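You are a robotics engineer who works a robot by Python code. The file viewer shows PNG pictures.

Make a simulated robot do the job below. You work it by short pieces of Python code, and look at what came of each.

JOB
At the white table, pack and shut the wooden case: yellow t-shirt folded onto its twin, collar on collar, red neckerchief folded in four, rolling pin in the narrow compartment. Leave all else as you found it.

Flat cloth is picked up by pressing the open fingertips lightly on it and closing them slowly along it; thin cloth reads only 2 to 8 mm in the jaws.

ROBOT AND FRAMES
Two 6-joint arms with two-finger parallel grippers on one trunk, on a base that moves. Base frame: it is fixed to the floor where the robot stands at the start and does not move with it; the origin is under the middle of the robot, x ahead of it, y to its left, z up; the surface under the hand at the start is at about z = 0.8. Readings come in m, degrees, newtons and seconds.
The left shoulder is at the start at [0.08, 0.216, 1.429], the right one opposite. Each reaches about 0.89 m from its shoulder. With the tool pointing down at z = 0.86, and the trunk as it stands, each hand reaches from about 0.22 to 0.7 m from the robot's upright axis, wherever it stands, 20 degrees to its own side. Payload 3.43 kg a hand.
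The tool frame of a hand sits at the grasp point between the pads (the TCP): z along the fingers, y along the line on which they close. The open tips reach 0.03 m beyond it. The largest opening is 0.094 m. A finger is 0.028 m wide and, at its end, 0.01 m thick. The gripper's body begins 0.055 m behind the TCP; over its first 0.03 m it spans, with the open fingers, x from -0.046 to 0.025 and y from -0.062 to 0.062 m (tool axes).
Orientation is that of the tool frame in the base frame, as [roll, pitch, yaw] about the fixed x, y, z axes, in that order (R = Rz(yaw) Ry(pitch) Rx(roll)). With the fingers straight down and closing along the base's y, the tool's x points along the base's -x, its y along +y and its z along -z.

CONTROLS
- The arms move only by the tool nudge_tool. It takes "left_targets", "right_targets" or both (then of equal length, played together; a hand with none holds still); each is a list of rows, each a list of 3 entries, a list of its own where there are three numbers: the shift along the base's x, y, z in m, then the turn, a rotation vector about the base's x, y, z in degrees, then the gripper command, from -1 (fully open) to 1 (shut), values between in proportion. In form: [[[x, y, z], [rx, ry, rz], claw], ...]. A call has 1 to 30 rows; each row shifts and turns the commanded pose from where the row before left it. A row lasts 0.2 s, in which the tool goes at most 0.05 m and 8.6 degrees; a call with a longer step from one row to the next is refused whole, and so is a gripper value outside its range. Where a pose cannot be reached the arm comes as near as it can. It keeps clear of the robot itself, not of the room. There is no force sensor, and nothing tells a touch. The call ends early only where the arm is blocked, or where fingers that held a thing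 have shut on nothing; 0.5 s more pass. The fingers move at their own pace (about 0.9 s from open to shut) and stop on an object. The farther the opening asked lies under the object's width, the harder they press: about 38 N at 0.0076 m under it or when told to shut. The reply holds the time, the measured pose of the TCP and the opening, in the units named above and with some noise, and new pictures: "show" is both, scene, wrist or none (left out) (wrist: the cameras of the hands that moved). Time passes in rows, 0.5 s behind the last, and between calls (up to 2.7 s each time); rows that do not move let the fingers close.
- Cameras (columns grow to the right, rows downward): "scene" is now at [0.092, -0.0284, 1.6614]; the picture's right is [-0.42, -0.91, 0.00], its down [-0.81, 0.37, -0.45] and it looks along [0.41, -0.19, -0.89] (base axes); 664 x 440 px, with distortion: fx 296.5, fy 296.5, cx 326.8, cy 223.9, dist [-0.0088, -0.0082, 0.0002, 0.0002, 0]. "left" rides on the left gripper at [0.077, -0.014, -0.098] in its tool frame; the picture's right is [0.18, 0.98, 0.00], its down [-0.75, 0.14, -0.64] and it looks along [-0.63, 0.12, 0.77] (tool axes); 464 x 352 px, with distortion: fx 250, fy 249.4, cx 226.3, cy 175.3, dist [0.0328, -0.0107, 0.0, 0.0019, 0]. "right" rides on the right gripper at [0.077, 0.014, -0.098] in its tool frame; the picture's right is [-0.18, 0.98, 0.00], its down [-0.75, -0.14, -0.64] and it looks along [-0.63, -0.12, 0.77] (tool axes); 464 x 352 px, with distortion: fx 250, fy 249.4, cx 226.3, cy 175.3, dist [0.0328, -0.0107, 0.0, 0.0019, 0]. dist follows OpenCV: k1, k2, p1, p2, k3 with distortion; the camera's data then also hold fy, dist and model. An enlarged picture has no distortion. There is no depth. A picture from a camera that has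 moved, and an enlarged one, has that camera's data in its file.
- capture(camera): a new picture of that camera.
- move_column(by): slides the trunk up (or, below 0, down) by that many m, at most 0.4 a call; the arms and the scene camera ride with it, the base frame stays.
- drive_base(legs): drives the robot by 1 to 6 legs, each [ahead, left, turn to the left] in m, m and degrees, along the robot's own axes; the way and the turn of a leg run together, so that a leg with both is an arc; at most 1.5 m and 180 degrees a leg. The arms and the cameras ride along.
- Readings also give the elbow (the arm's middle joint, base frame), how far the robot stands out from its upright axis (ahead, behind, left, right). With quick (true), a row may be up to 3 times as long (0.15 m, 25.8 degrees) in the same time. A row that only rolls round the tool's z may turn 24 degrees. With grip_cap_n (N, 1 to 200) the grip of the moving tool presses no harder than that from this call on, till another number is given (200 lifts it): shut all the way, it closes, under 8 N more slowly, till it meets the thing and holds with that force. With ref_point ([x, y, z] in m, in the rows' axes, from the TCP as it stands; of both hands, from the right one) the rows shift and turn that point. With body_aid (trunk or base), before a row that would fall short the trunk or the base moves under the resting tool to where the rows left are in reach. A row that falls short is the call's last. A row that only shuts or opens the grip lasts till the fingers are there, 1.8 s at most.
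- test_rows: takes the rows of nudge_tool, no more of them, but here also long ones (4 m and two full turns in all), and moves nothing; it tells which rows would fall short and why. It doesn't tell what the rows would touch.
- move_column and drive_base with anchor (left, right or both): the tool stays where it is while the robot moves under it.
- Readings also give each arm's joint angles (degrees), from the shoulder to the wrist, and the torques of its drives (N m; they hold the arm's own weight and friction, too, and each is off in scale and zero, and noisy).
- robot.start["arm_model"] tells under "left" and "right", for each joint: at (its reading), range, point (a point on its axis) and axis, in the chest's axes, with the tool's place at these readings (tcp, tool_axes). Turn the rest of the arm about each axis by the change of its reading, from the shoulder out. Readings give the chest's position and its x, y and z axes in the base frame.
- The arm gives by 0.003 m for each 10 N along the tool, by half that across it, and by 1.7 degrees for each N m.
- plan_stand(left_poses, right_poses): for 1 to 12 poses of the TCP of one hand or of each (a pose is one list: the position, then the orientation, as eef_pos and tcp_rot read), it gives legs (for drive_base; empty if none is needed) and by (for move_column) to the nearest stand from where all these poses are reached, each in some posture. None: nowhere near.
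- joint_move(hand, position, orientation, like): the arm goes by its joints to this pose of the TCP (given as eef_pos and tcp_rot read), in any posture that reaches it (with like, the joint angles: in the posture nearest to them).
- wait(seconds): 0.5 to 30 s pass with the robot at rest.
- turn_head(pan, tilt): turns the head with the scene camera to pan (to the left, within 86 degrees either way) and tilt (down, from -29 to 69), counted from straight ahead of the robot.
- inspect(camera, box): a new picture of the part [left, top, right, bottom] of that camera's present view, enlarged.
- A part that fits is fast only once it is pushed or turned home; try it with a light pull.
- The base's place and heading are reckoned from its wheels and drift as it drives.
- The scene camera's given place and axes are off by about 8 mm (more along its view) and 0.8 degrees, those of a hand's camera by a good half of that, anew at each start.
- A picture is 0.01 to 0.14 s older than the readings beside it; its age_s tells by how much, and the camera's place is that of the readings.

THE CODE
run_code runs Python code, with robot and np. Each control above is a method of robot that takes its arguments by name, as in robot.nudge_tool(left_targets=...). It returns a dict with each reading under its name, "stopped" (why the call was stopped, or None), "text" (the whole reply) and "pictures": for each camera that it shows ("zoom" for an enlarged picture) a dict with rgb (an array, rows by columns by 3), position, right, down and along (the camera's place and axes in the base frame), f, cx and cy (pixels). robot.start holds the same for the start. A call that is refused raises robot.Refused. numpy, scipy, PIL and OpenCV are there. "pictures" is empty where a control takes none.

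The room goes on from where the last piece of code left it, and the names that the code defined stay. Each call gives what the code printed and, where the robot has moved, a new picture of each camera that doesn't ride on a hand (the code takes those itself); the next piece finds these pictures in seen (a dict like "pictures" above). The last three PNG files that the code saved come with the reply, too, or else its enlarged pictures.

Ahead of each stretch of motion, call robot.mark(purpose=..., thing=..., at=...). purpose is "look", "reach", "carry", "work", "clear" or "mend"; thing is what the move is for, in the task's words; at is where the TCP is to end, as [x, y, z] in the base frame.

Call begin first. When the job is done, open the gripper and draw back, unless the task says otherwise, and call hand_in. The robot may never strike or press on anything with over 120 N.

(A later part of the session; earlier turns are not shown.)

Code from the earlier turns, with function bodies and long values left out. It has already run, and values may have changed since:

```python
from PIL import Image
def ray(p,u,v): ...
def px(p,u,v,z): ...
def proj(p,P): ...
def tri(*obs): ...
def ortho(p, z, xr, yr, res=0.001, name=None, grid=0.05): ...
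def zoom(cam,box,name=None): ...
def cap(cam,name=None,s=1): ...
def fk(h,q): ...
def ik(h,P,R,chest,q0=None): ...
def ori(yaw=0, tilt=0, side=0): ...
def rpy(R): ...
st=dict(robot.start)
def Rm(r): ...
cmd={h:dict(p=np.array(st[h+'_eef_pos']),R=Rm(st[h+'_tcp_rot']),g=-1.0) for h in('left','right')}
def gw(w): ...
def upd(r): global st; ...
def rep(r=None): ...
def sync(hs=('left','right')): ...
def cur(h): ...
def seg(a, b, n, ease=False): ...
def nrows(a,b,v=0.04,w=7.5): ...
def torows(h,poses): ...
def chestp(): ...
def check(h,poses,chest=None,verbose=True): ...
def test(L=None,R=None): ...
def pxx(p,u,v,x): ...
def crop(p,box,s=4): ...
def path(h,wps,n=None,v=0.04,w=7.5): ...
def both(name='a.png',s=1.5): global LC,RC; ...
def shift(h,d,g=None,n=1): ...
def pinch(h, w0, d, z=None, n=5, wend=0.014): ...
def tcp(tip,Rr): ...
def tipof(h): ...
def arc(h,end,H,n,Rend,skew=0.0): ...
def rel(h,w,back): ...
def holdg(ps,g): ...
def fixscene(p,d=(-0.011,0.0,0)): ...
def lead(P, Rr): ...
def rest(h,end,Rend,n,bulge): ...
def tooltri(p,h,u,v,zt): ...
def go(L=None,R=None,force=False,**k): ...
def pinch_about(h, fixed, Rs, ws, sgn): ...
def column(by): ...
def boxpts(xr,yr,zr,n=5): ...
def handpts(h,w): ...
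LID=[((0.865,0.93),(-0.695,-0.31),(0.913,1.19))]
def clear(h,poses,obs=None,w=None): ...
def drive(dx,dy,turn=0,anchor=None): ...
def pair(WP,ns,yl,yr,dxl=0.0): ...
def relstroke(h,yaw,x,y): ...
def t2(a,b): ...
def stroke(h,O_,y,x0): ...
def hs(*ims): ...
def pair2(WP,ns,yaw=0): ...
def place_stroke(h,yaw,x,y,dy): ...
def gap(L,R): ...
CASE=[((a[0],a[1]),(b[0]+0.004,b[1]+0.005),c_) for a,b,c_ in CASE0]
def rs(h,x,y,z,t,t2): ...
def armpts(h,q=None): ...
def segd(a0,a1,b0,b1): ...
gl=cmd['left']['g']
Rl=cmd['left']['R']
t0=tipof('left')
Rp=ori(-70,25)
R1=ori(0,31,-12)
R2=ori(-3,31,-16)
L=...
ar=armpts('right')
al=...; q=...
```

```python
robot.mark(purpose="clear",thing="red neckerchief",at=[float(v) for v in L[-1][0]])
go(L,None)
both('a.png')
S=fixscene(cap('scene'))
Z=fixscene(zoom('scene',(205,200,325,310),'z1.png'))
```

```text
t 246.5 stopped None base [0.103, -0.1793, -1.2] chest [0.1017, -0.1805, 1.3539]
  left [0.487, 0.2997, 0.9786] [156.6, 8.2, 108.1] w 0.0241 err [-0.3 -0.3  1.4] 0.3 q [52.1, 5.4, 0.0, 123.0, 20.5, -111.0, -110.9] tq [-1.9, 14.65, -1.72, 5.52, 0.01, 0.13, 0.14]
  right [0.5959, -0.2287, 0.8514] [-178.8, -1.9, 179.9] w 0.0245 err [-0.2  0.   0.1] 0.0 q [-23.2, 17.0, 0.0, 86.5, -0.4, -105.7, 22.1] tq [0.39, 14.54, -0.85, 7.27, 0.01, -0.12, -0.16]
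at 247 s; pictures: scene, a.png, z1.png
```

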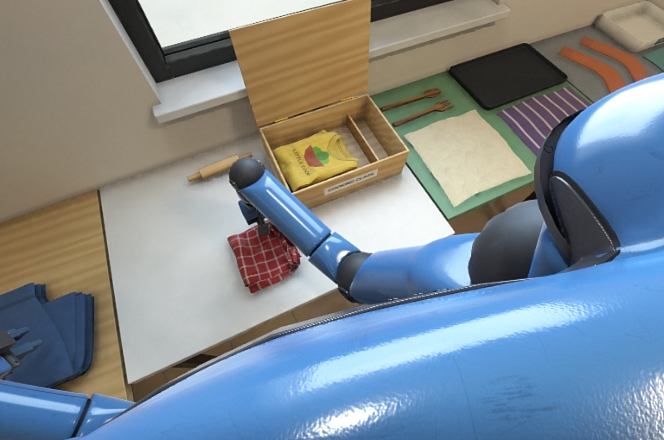

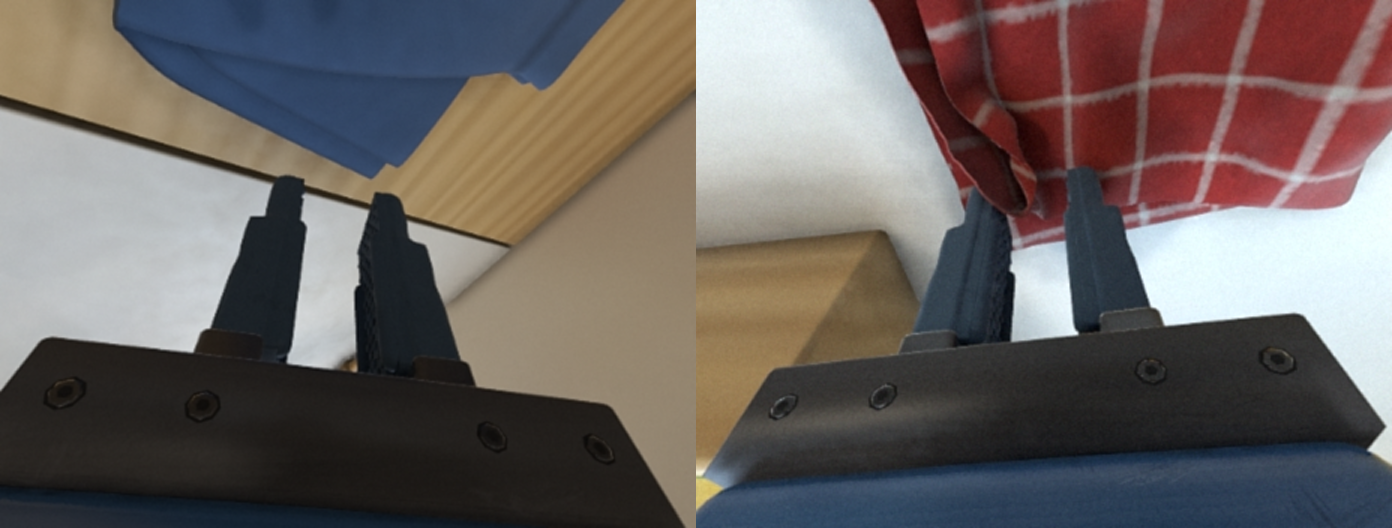

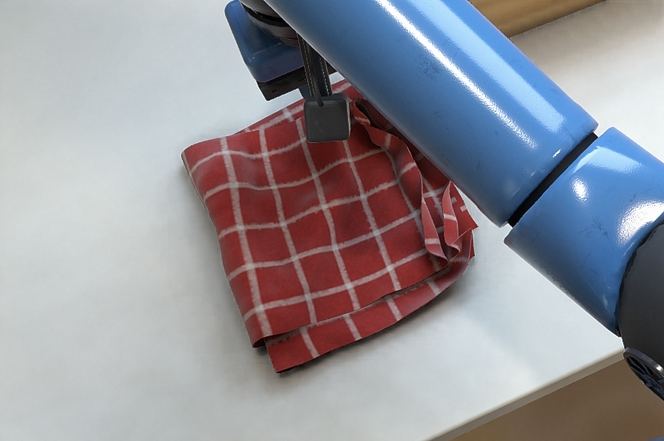

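```python
g=cmd['right']['g']
def W(tip,Rr,g): return (tcp(tip,Rr),Rr,g)
Rs=path('right',[W([0.590,-0.243,0.819],ori(0,0,-7),g),W([0.580,-0.260,0.816],ori(0,0,-14),g),W([0.566,-0.280,0.816],ori(0,0,-19),g),W([0.545,-0.285,0.85],ori(0,2,-19),g)],[1,1,2,2])
print(clear('right',Rs));test(None,Rs)
RC=cap('right')
o=ortho(Z,0.815,(0.42,0.66),(-0.32,-0.06),0.0004,'o.png',0.02)
```

```text
[(9, 0), (3, 0), (2, 0), (4, 0), (17, 0), (34, 2)]
every row is in reach
at 247 s; pictures: scene, o.png
```

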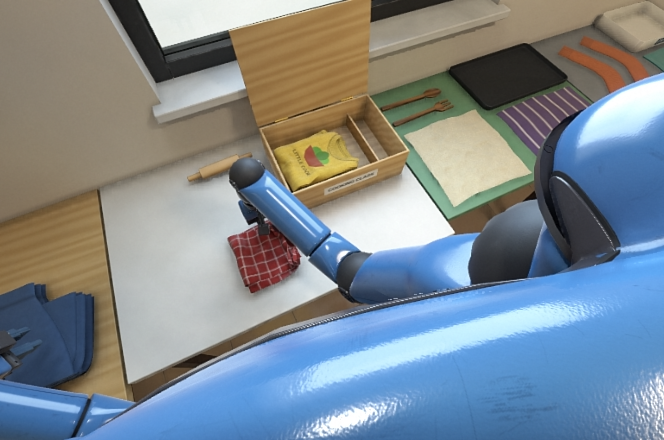

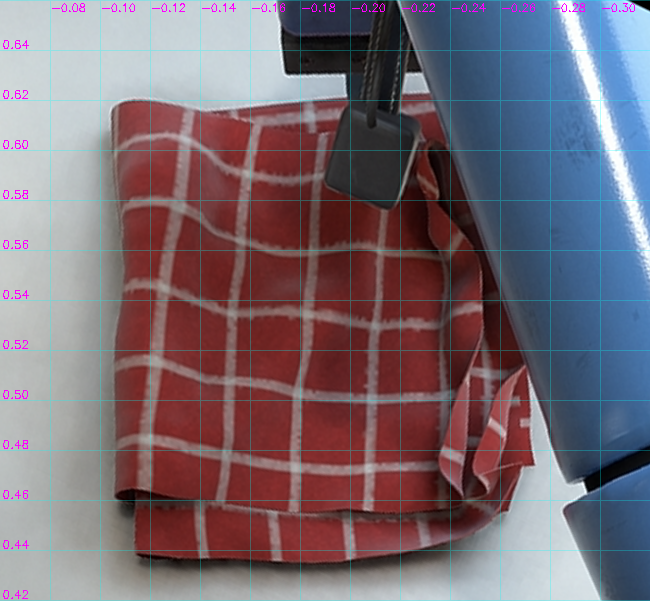

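```python
Rs=path('right',[W([0.589,-0.234,0.820],ori(0,2,-8),g),W([0.583,-0.247,0.818],ori(0,4,-16),g),W([0.577,-0.262,0.816],ori(0,6,-23),g),W([0.566,-0.280,0.816],ori(0,7,-27),g),W([0.545,-0.282,0.85],ori(0,8,-24),g),W([0.487,-0.225,0.862],ori(0,8,-15),g)],[1,1,1,2,1,2])
c=clear('right',Rs);print(c)
assert min(x[0] for x in c)>=8
robot.mark(purpose="work",thing="red neckerchief",at=[float(v) for v in Rs[-1][0]])
go(None,Rs)
RC=cap('right','a.png',2)
Z=fixscene(zoom('scene',(205,200,325,310),'z1.png'))
```

```text
[(19, 2), (21, 0), (19, 2), (14, 2), (14, 0), (35, 2), (69, 2), (99, 2)]
t 248.7 stopped None base [0.103, -0.1794, -1.2] chest [0.102, -0.1803, 1.3539]
  left [0.4871, 0.2995, 0.9783] [156.6, 8.2, 108.2] w 0.0241 err [-0.2 -0.5  1.1] 0.3 q [52.1, 5.3, 0.0, 123.1, 20.4, -111.0, -110.8] tq [-1.17, 14.81, -1.53, 5.48, 0.09, -0.04, 0.11]
  right [0.4831, -0.2176, 0.8887] [-165.1, 8.1, -177.8] w 0.0245 err [ 0.3 -0.3 -2. ] 0.5 q [-41.2, 2.6, 0.0, 110.7, -18.5, -115.1, 31.3] tq [0.81, 10.11, -0.77, 6.88, -0.22, -0.17, -0.19]
at 249 s; pictures: scene, a.png, z1.png
```

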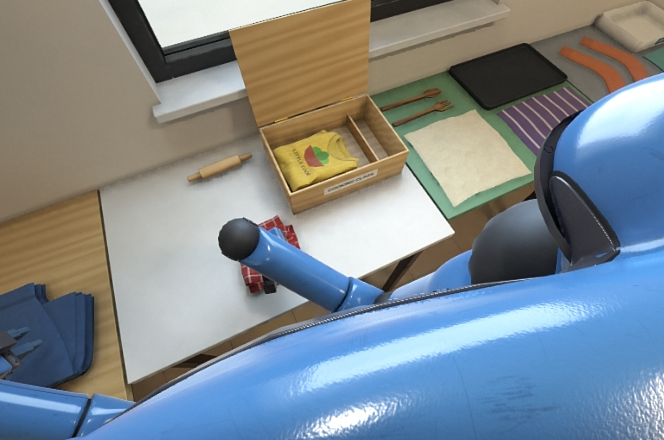

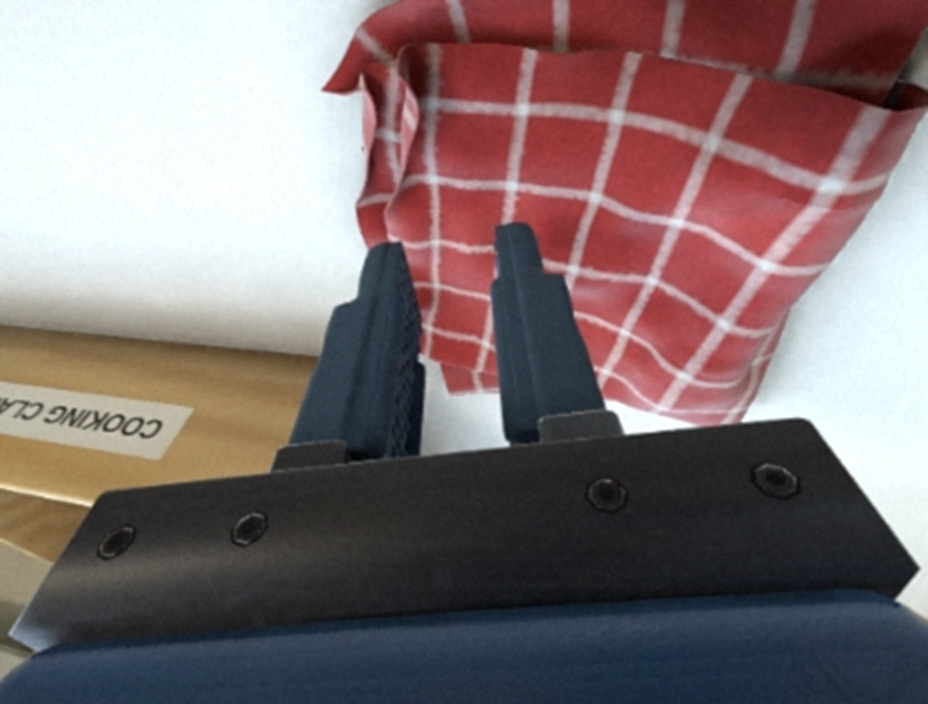

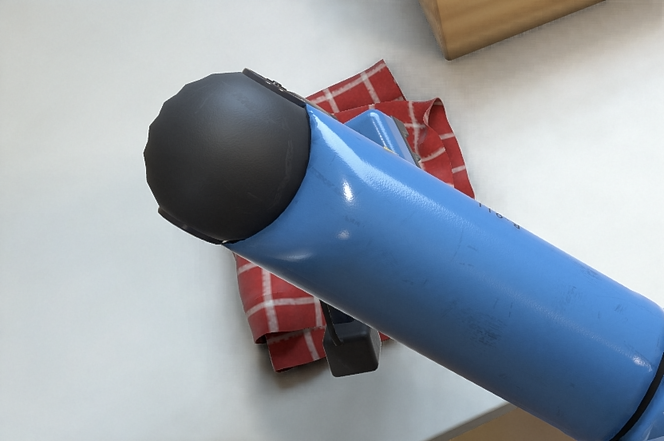

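```python
o1=ortho(Z,0.808,(0.42,0.66),(-0.32,-0.06),0.0004,None,0.02)
o2=ortho(RC,0.808,(0.42,0.66),(-0.32,-0.06),0.0004,None,0.02)
Image.fromarray(hs(o1,o2)).save('o.png')
z=zoom('right',(140,0,300,121),'z1.png')
```

```text
at 249 s; pictures: o.png, z1.png
```

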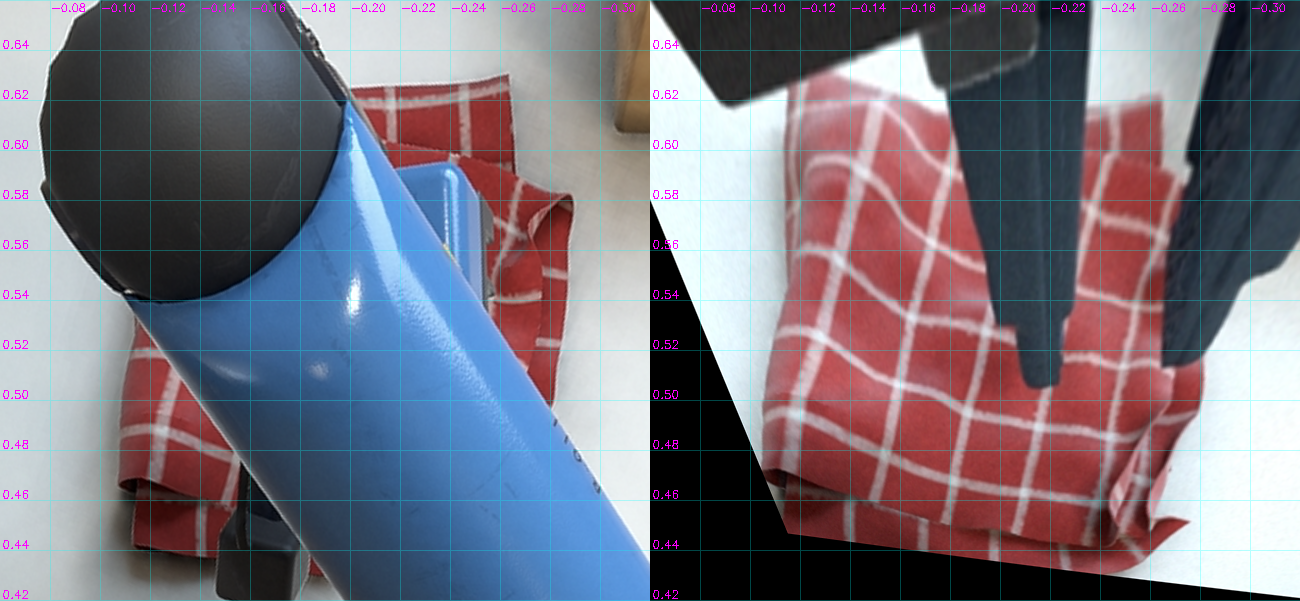

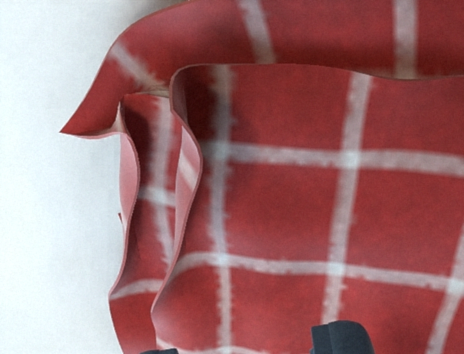

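```python
sync(['right'])
Rk=ori(0,12,-18)
def F(p,Rr=Rk,g=g): return (tcp(np.array(p)-Rr[:,1]*0.022,Rr),Rr,g)
print(Rk[:,1])
Rs=path('right',[F([0.466,-0.212,0.832]),F([0.464,-0.224,0.820]),F([0.467,-0.240,0.814]),F([0.473,-0.255,0.811]),F([0.485,-0.260,0.8095]),F([0.500,-0.260,0.8095])],[2,1,1,1,1,2])
print(clear('right',Rs))
robot.mark(purpose="work",thing="red neckerchief",at=[float(v) for v in Rs[-1][0]])
go(None,Rs)
RC=cap('right','a.png',2)
Z=fixscene(zoom('scene',(205,200,325,310)))
o1=ortho(Z,0.808,(0.42,0.66),(-0.32,-0.06),0.0004,None,0.02)
o2=ortho(RC,0.808,(0.42,0.66),(-0.32,-0.06),0.0004,None,0.02)
Image.fromarray(hs(o1,o2)).save('o.png')
```

```text
[ 0.     0.951 -0.309]
[(105, 2), (113, 2), (108, 2), (102, 2), (94, 2), (82, 2), (75, 2), (67, 2)]
t 250.7 stopped None base [0.103, -0.1793, -1.2] chest [0.1019, -0.1799, 1.3539]
  left [0.487, 0.2998, 0.9782] [156.6, 8.2, 108.2] w 0.0241 err [-0.3 -0.2  1. ] 0.3 q [52.1, 5.3, 0.0, 123.1, 20.4, -111.0, -110.8] tq [-1.82, 14.63, -1.34, 5.14, 0.2, 0.01, 0.16]
  right [0.4932, -0.2714, 0.8463] [-161.4, 10.9, -176.2] w 0.0245 err [-0.6  0.5  2.1] 0.6 q [-35.6, -3.2, 0.0, 108.3, -22.2, -104.5, 26.7] tq [0.55, 8.25, -0.77, 7.39, -0.49, 0.06, -0.18]
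at 251 s; pictures: scene, a.png, o.png
```

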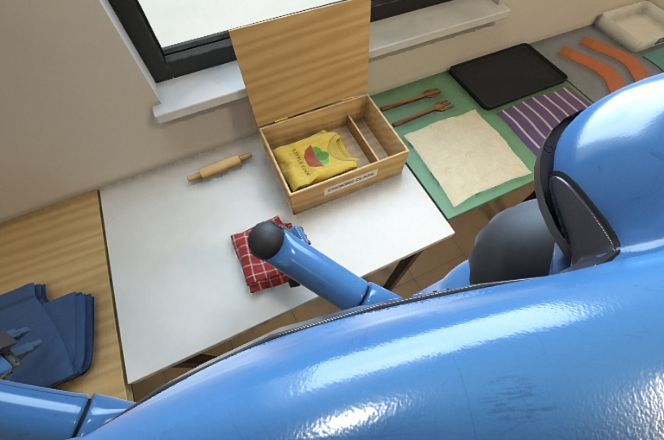

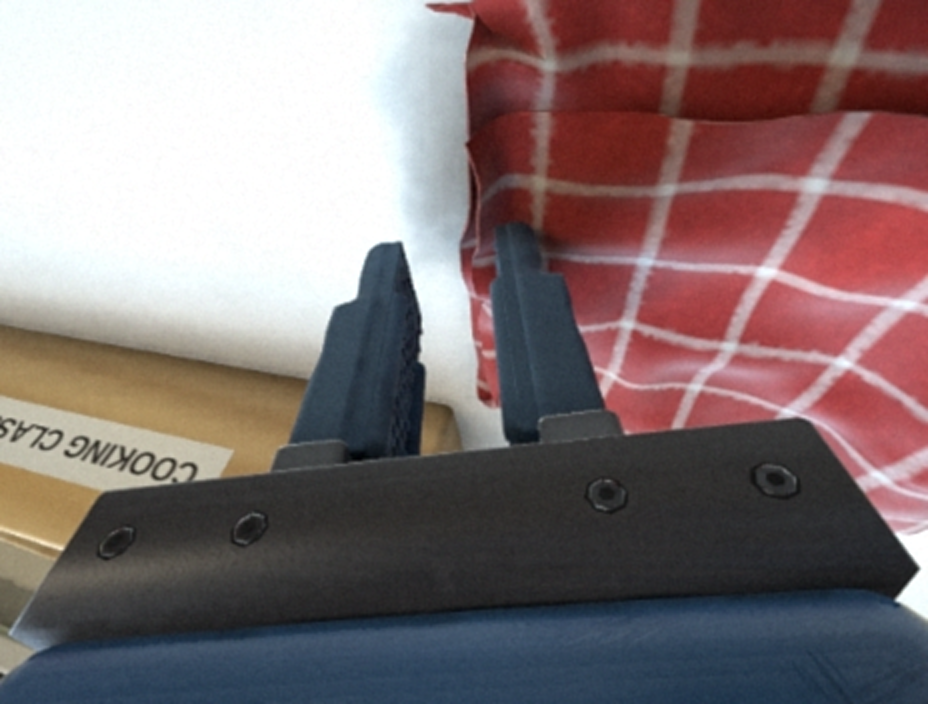

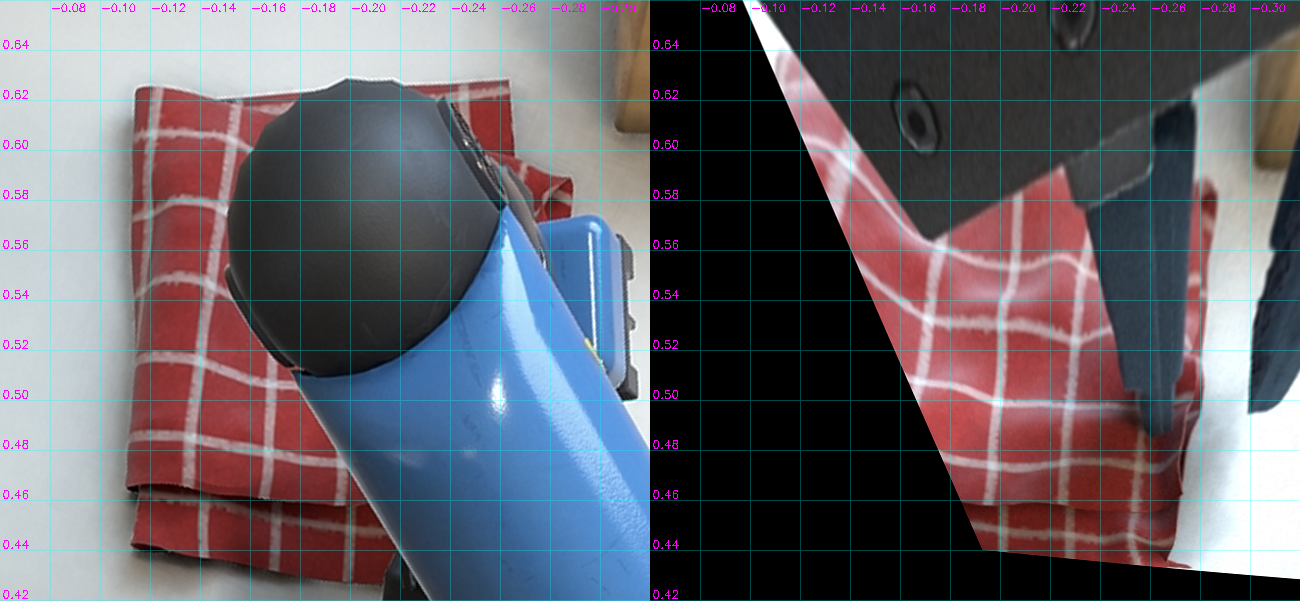

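```python
g2=gw(0.013)
Rk2=ori(0,4,-24)
def F2(p,Rr=Rk2,g=g2): return (tcp(np.array(p)-Rr[:,1]*0.0165,Rr),Rr,g)
Rs=path('right',[F([0.503,-0.259,0.826]),F2([0.535,-0.254,0.836],ori(0,8,-21)),F2([0.560,-0.252,0.822]),F2([0.563,-0.252,0.807]),F2([0.592,-0.243,0.8065])],[1,1,1,2,4])
c=clear('right',Rs);print(c)
assert min(x[0] for x in c)>=8
robot.mark(purpose="work",thing="red neckerchief",at=[float(v) for v in Rs[-1][0]])
go(None,Rs)
def look():
    global RC,Z
    RC=cap('right','a.png',2)
    Z=fixscene(zoom('scene',(205,200,325,310)))
    o1=ortho(Z,0.808,(0.42,0.66),(-0.32,-0.06),0.0004,None,0.02)
    o2=ortho(RC,0.808,(0.42,0.66),(-0.32,-0.06),0.0004,None,0.02)
    Image.fromarray(hs(o1,o2)).save('o.png')
look()
```

```text
[(68, 2), (44, 2), (26, 2), (20, 0), (16, 0), (18, 2), (20, 2), (22, 2), (23, 2)]
t 252.9 stopped None base [0.1031, -0.1793, -1.2] chest [0.1021, -0.1798, 1.3539]
  left [0.4872, 0.2999, 0.978] [156.6, 8.2, 108.2] w 0.0241 err [-0.1 -0.1  0.8] 0.3 q [52.1, 5.3, 0.0, 123.1, 20.4, -111.0, -110.8] tq [-1.18, 14.45, -2.09, 5.11, 0.14, 0.04, 0.11]
  right [0.5889, -0.2452, 0.8432] [-155.5, 3.4, -178.6] w 0.0133 err [-1.   0.7  2.6] 0.6 q [-31.8, 17.3, 0.0, 81.2, -23.9, -106.8, 24.7] tq [0.34, 13.52, -0.82, 7.58, -0.47, -0.18, -0.18]
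at 253 s; pictures: scene, a.png, o.png
```

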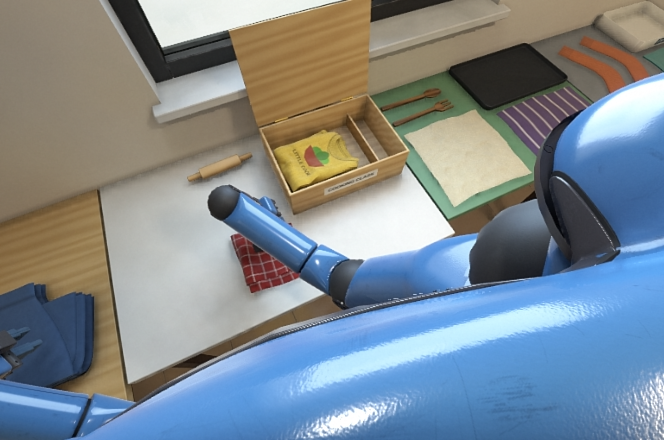

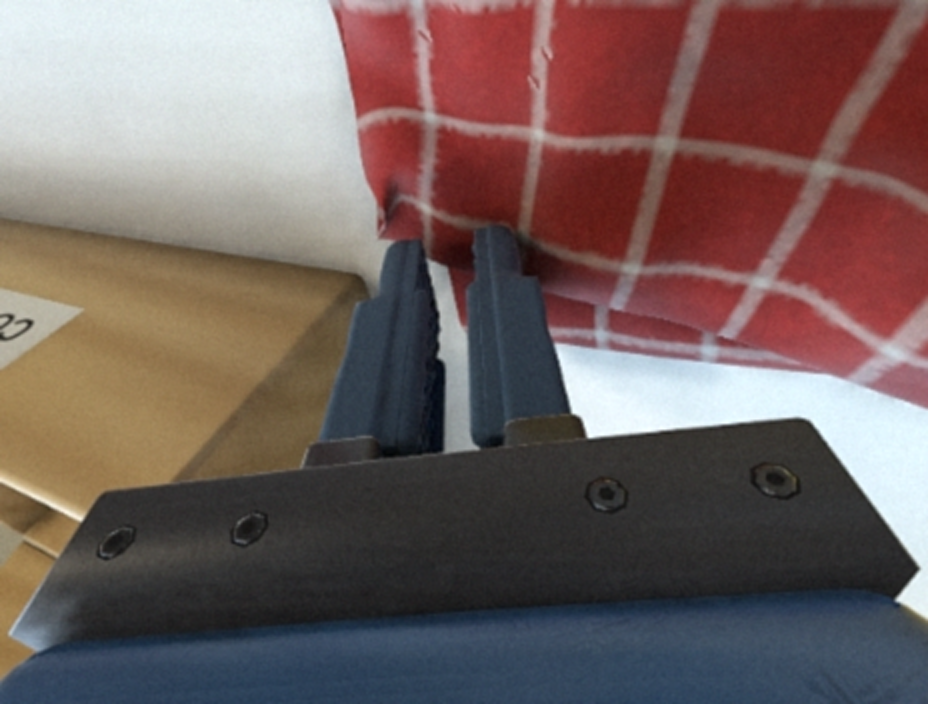

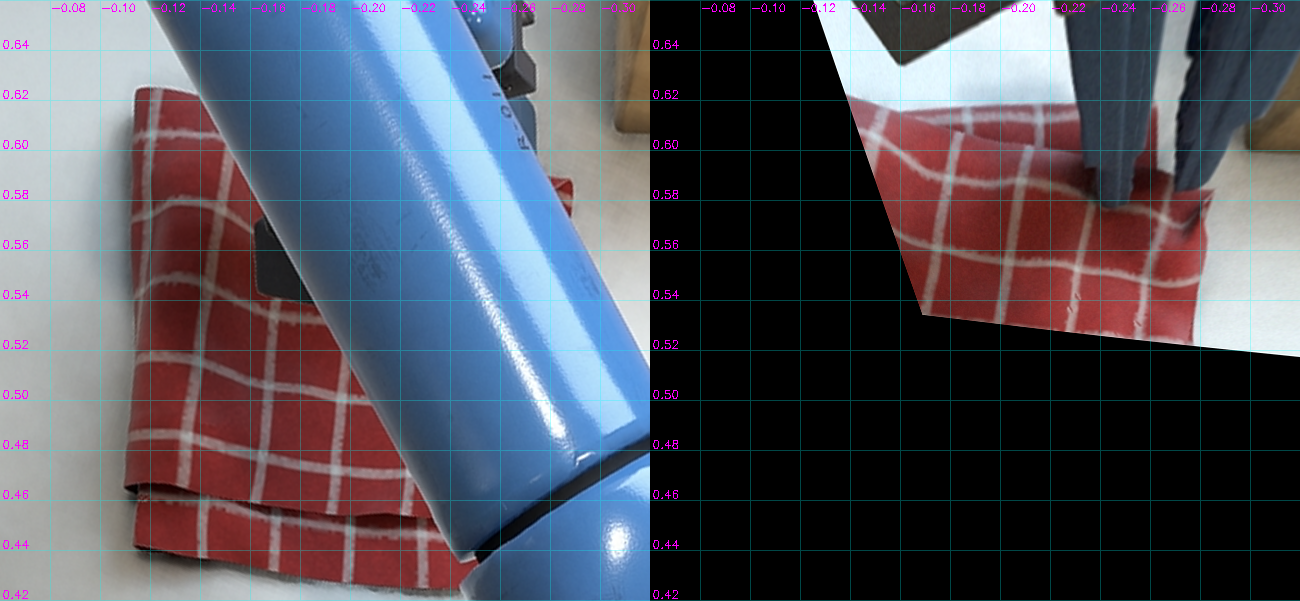

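```python
Rk3=ori(0,7,-24)
Rs=path('right',[F2([0.590,-0.243,0.8035],Rk3),F2([0.590,-0.243,0.8035],Rk3),F2([0.604,-0.236,0.8035],Rk3)],[1,1,3])
c=clear('right',Rs);print(c)
assert min(x[0] for x in c)>=8
robot.mark(purpose="work",thing="red neckerchief",at=[float(v) for v in Rs[-1][0]])
go(None,Rs)
look()
```

```text
[(23, 2), (23, 2), (25, 2), (28, 2), (30, 0)]
t 254.4 stopped None base [0.103, -0.1794, -1.2] chest [0.102, -0.1799, 1.3539]
  left [0.4871, 0.2999, 0.9781] [156.6, 8.2, 108.2] w 0.0241 err [-0.2 -0.1  0.9] 0.3 q [52.1, 5.3, 0.0, 123.1, 20.4, -111.0, -110.8] tq [-1.47, 14.92, -1.31, 5.45, 0.16, -0.01, 0.11]
  right [0.5996, -0.2385, 0.8402] [-155.7, 5.9, -177.3] w 0.0133 err [-0.7  0.5  2.8] 0.5 q [-32.4, 17.9, 0.0, 79.8, -24.7, -103.5, 25.2] tq [0.48, 14.98, -0.77, 7.03, -0.48, -0.05, -0.17]
at 254 s; pictures: scene, a.png, o.png
```

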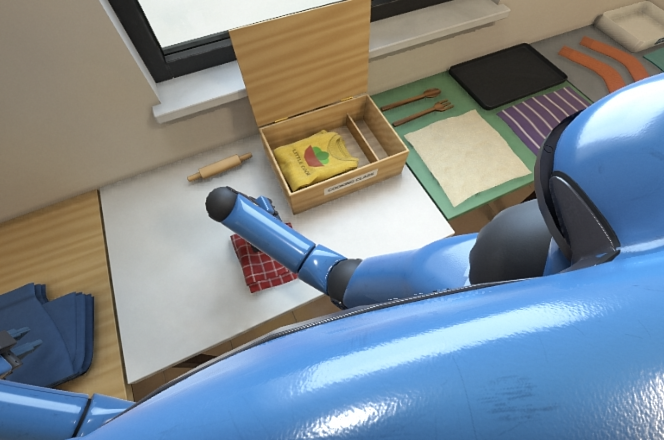

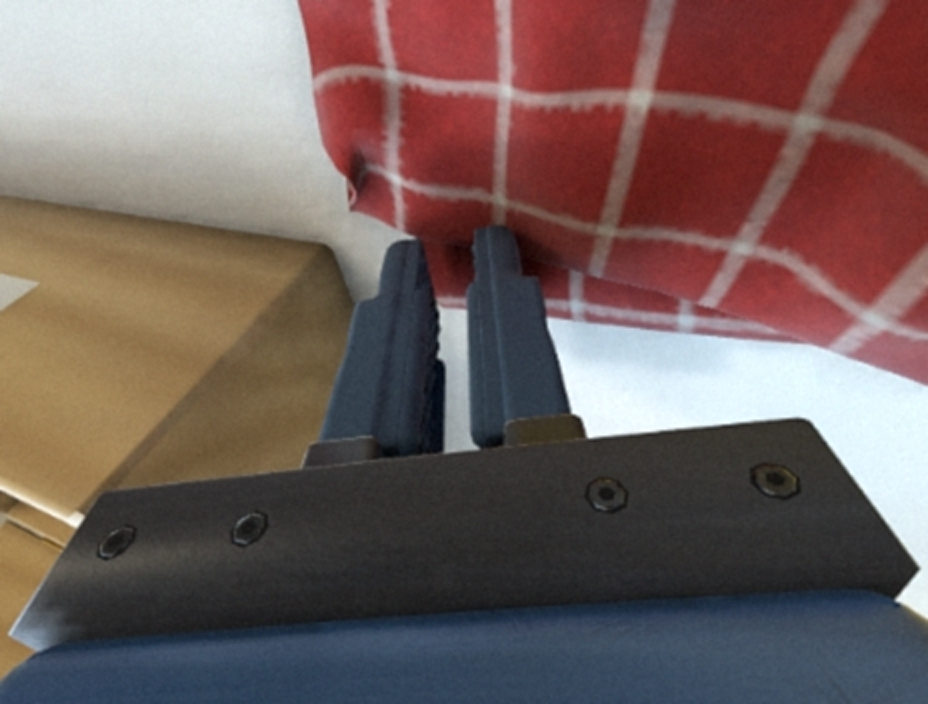

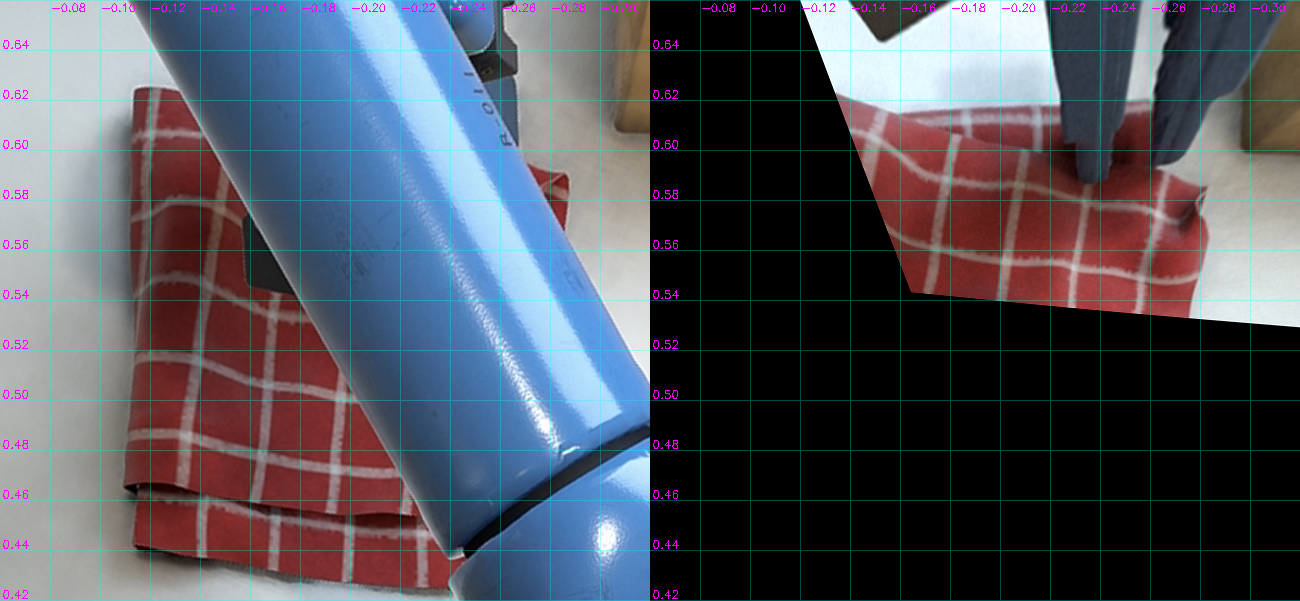

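```python
Rk4=ori(0,3,-32)
g3=gw(0.013)
Rs=path('right',[F2([0.600,-0.238,0.820],Rk3),F2([0.574,-0.258,0.826],ori(0,5,-28)),F2([0.556,-0.272,0.816],Rk4),F2([0.555,-0.272,0.7988],Rk4),F2([0.555,-0.272,0.7988],Rk4),F2([0.578,-0.268,0.7988],Rk4)],[1,1,1,2,1,4])
c=clear('right',Rs);print(c)
test(None,Rs)
```

```text
[(32, 2), (17, 2), (21, 2), (15, 2), (11, 2), (11, 2), (12, 0), (13, 0), (10, 2), (7, 2)]
every row is in reach
at 254 s; pictures: scene
```

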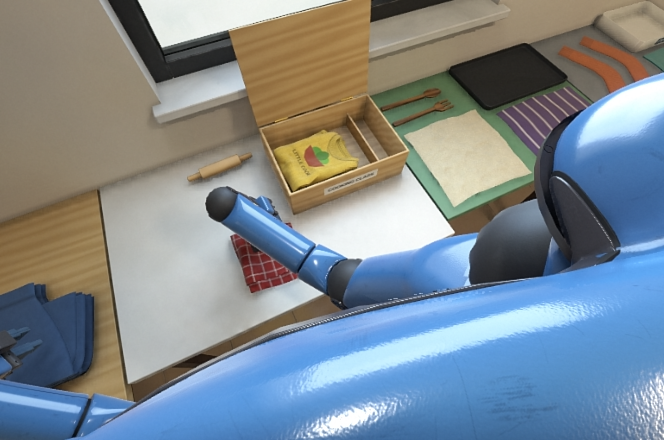

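```python
Rk4=ori(0,7,-35)
def F3(p,Rr): return (tcp(np.array(p)-Rr[:,1]*0.0105,Rr),Rr,1.0)
Rs=path('right',[F2([0.600,-0.238,0.820],ori(0,7,-27)),F3([0.574,-0.258,0.826],ori(0,7,-32)),F3([0.557,-0.272,0.816],Rk4),F3([0.556,-0.272,0.7995],Rk4),F3([0.556,-0.272,0.7995],Rk4),F3([0.580,-0.268,0.7995],Rk4)],[1,1,1,3,1,4])
c=clear('right',Rs);print(c)
assert min(x[0] for x in c)>=11
robot.mark(purpose="work",thing="red neckerchief",at=[float(v) for v in Rs[-1][0]])
go(None,Rs)
look()
```

```text
[(34, 2), (25, 2), (26, 2), (26, 2), (24, 2), (23, 2), (23, 2), (22, 2), (18, 2), (15, 2), (15, 2)]
t 257.1 stopped None base [0.103, -0.1794, -1.2] chest [0.1018, -0.1799, 1.3539]
  left [0.4869, 0.2998, 0.9781] [156.6, 8.2, 108.2] w 0.0241 err [-0.4 -0.2  0.9] 0.3 q [52.1, 5.3, 0.0, 123.1, 20.4, -111.0, -110.8] tq [-1.23, 15.49, -1.7, 5.57, 0.11, -0.06, 0.14]
  right [0.5755, -0.2584, 0.8333] [-144.5, 5.5, -176.1] w 0.0 err [-0.8  1.1  3.4] 0.4 q [-35.5, 15.7, 0.0, 78.1, -34.2, -106.3, 26.1] tq [0.88, 13.21, -0.86, 7.16, -0.51, 0.02, -0.2]
at 257 s; pictures: scene, a.png, o.png
```

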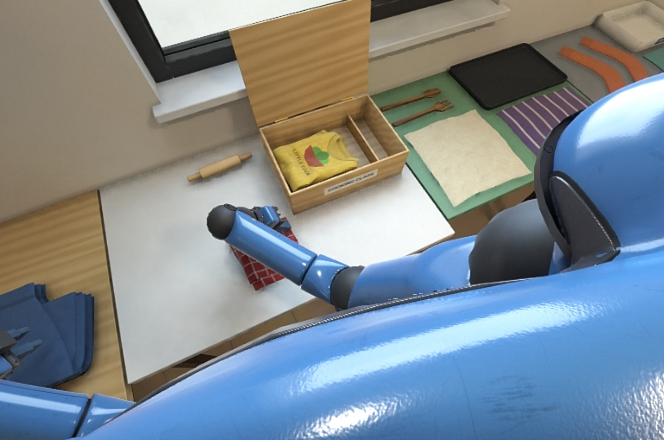

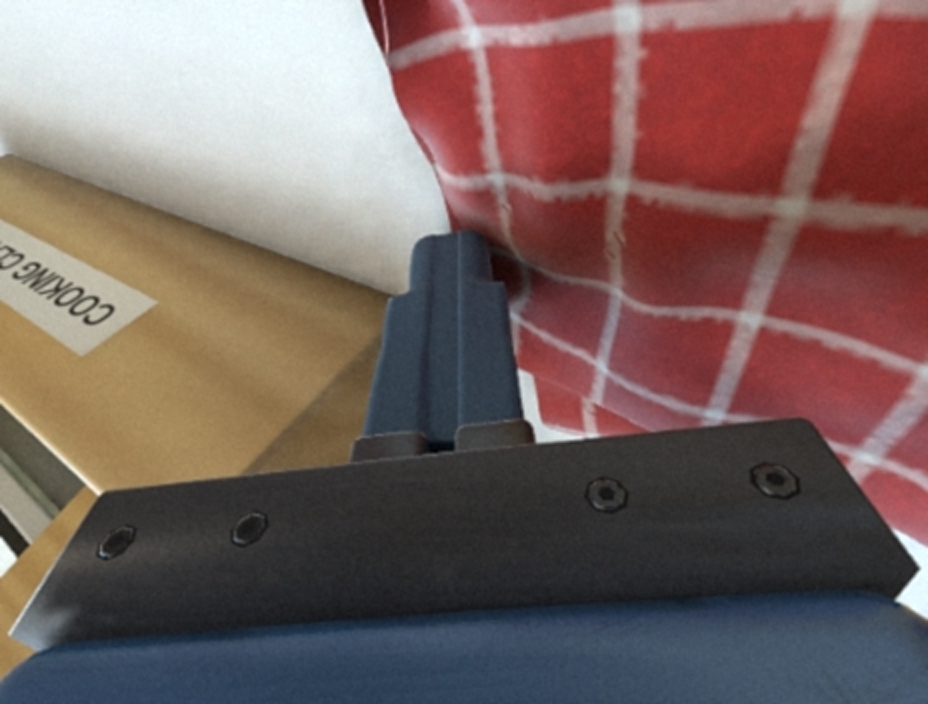

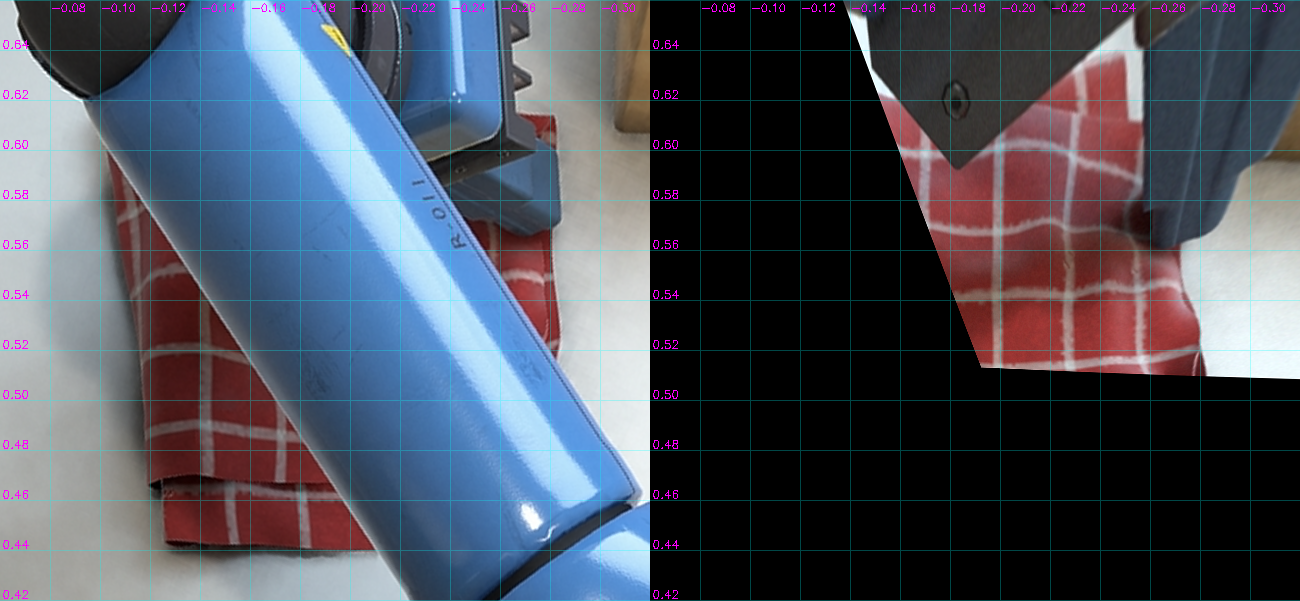

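```python
Rg=ori(5,14,0)
Rs=path('right',[F3([0.577,-0.262,0.825],Rk4),W([0.57,-0.22,0.865],ori(0,10,-22),gw(0.03)),W([0.565,-0.12,0.895],Rg,gw(0.055))],[1,2,3])
c=clear('right',Rs);print(c)
robot.mark(purpose="reach",thing="red neckerchief",at=[float(v) for v in Rs[-1][0]])
go(None,Rs)
def look(xr=(0.42,0.68),yr=(-0.32,-0.06)):
    global RC,Z
    RC=cap('right','a.png',2)
    Z=fixscene(zoom('scene',(205,200,325,310),'z1.png'))
    o1=ortho(Z,0.808,xr,yr,0.0004,None,0.02)
    o2=ortho(RC,0.808,xr,yr,0.0004,None,0.02)
    Image.fromarray(hs(o1,o2)).save('o.png')
look()
```

```text
[(21, 2), (43, 2), (58, 2), (83, 2), (108, 2), (134, 2)]
t 259.5 stopped None base [0.103, -0.1793, -1.2] chest [0.1019, -0.1799, 1.3539]
  left [0.487, 0.2998, 0.9782] [156.6, 8.2, 108.2] w 0.0241 err [-0.3 -0.2  1. ] 0.3 q [52.1, 5.3, 0.0, 123.1, 20.4, -111.0, -110.8] tq [-1.75, 14.73, -1.53, 4.88, 0.1, 0.15, 0.04]
  right [0.5574, -0.1201, 0.9266] [-178.4, 13.6, -174.7] w 0.0551 err [-0.3 -0.1  2.5] 0.5 q [-41.1, 15.5, 0.0, 101.5, -9.4, -106.4, 31.4] tq [0.4, 13.54, -0.85, 7.43, -0.17, 0.16, -0.16]
at 260 s; pictures: scene, a.png, z1.png, o.png
```

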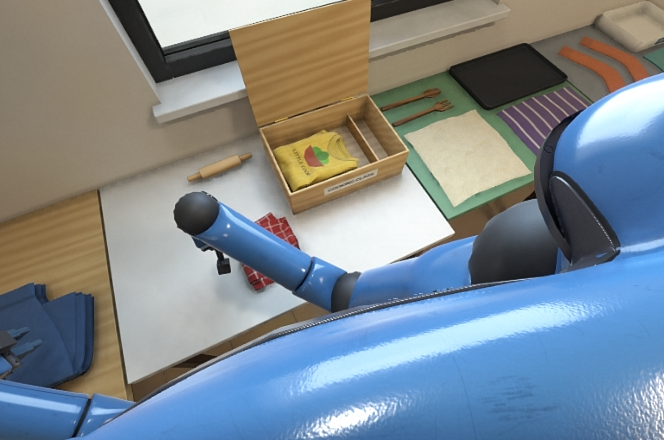

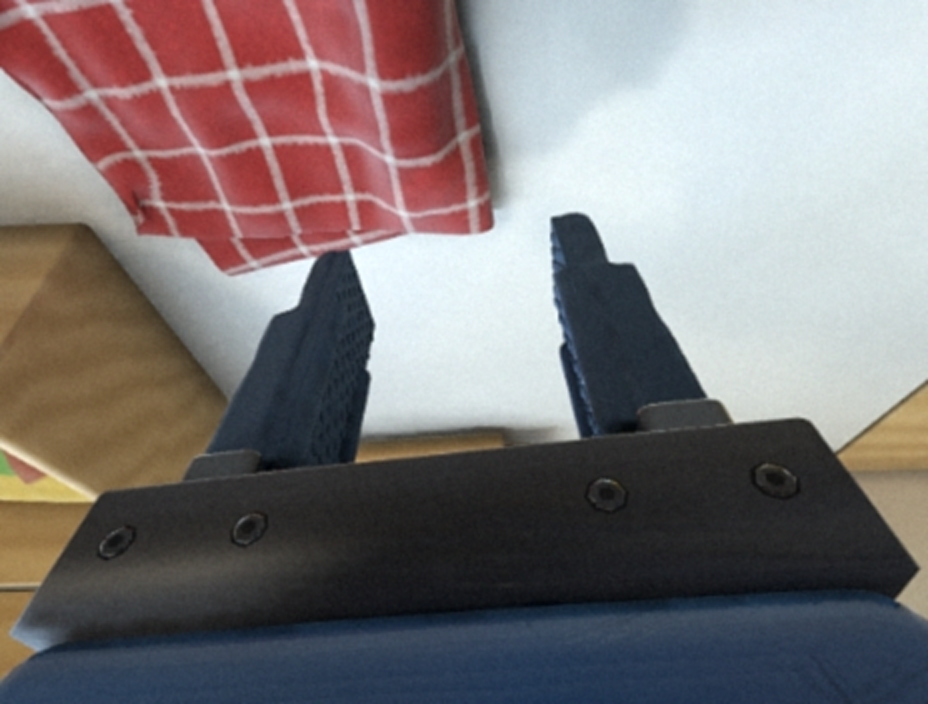

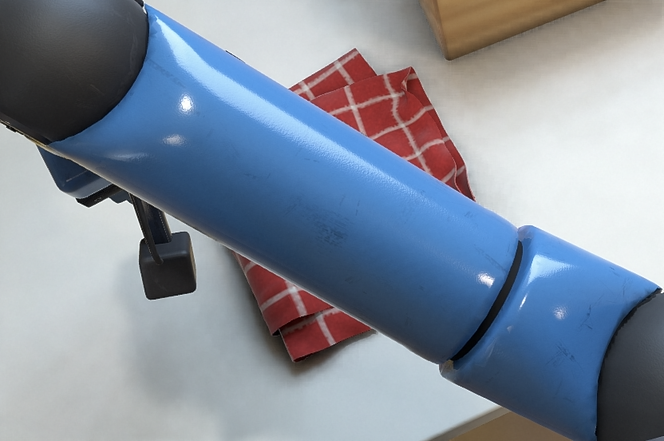

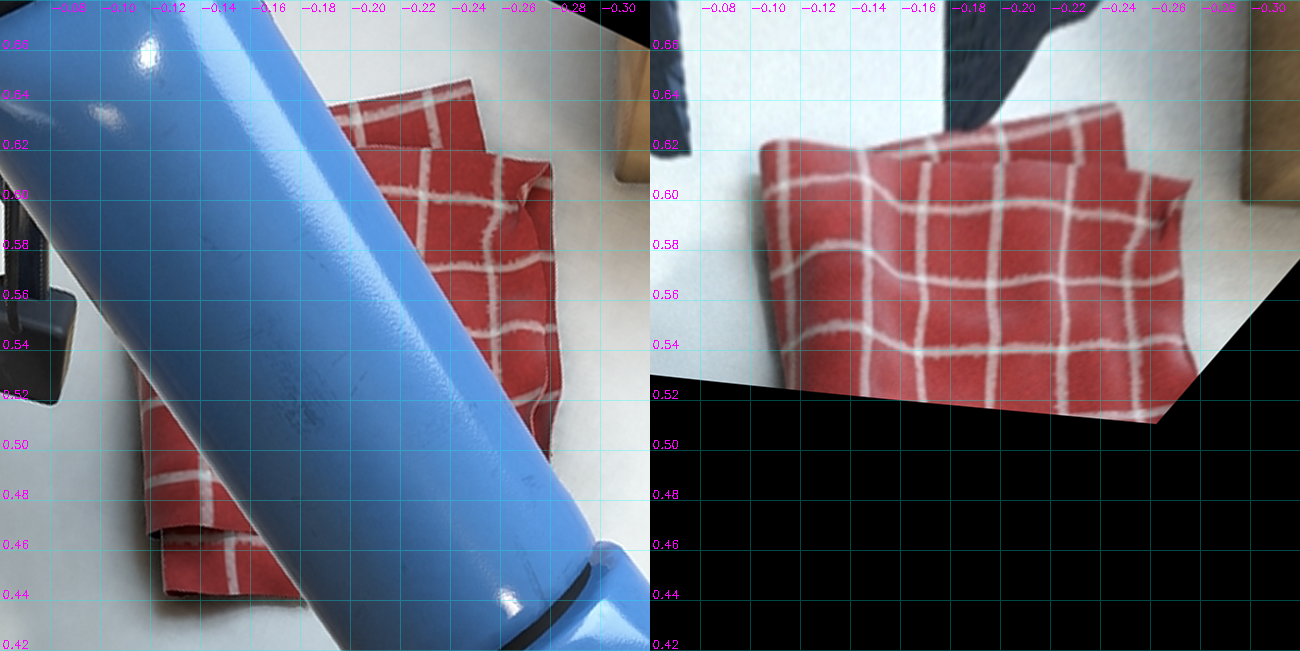

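```python
Rk5=ori(0,-2,-35)
Rs=path('right',[W([0.575,-0.215,0.868],ori(2,5,-20),1.0),F3([0.586,-0.262,0.832],ori(0,0,-33)),F3([0.589,-0.270,0.814],Rk5),F3([0.589,-0.270,0.7988],Rk5),F3([0.589,-0.270,0.7988],Rk5),F3([0.617,-0.258,0.7985],Rk5)],[3,2,1,2,1,4])
c=clear('right',Rs);print(c)
assert min(x[0] for x in c)>=10
robot.mark(purpose="work",thing="red neckerchief",at=[float(v) for v in Rs[-1][0]])
go(None,Rs)
look()
```

```text
[(114, 2), (95, 2), (71, 2), (47, 2), (20, 0), (12, 0), (12, 0), (12, 0), (12, 0), (15, 0), (18, 0), (21, 0), (24, 0)]
t 262.5 stopped None base [0.103, -0.1794, -1.2] chest [0.1016, -0.1797, 1.3539]
  left [0.4868, 0.3, 0.9781] [156.6, 8.2, 108.2] w 0.0241 err [-0.5  0.   0.9] 0.3 q [52.1, 5.3, 0.0, 123.1, 20.4, -110.9, -110.8] tq [-1.21, 14.63, -1.85, 5.38, 0.14, 0.03, 0.2]
  right [0.6172, -0.2492, 0.8324] [-144.6, -1.9, 178.6] w 0.0 err [-0.8  0.2  3.3] 0.5 q [-31.8, 28.7, 0.0, 58.2, -29.8, -106.6, 27.9] tq [0.53, 15.45, -0.91, 6.49, -0.15, 0.1, -0.21]
at 263 s; pictures: scene, a.png, z1.png, o.png
```

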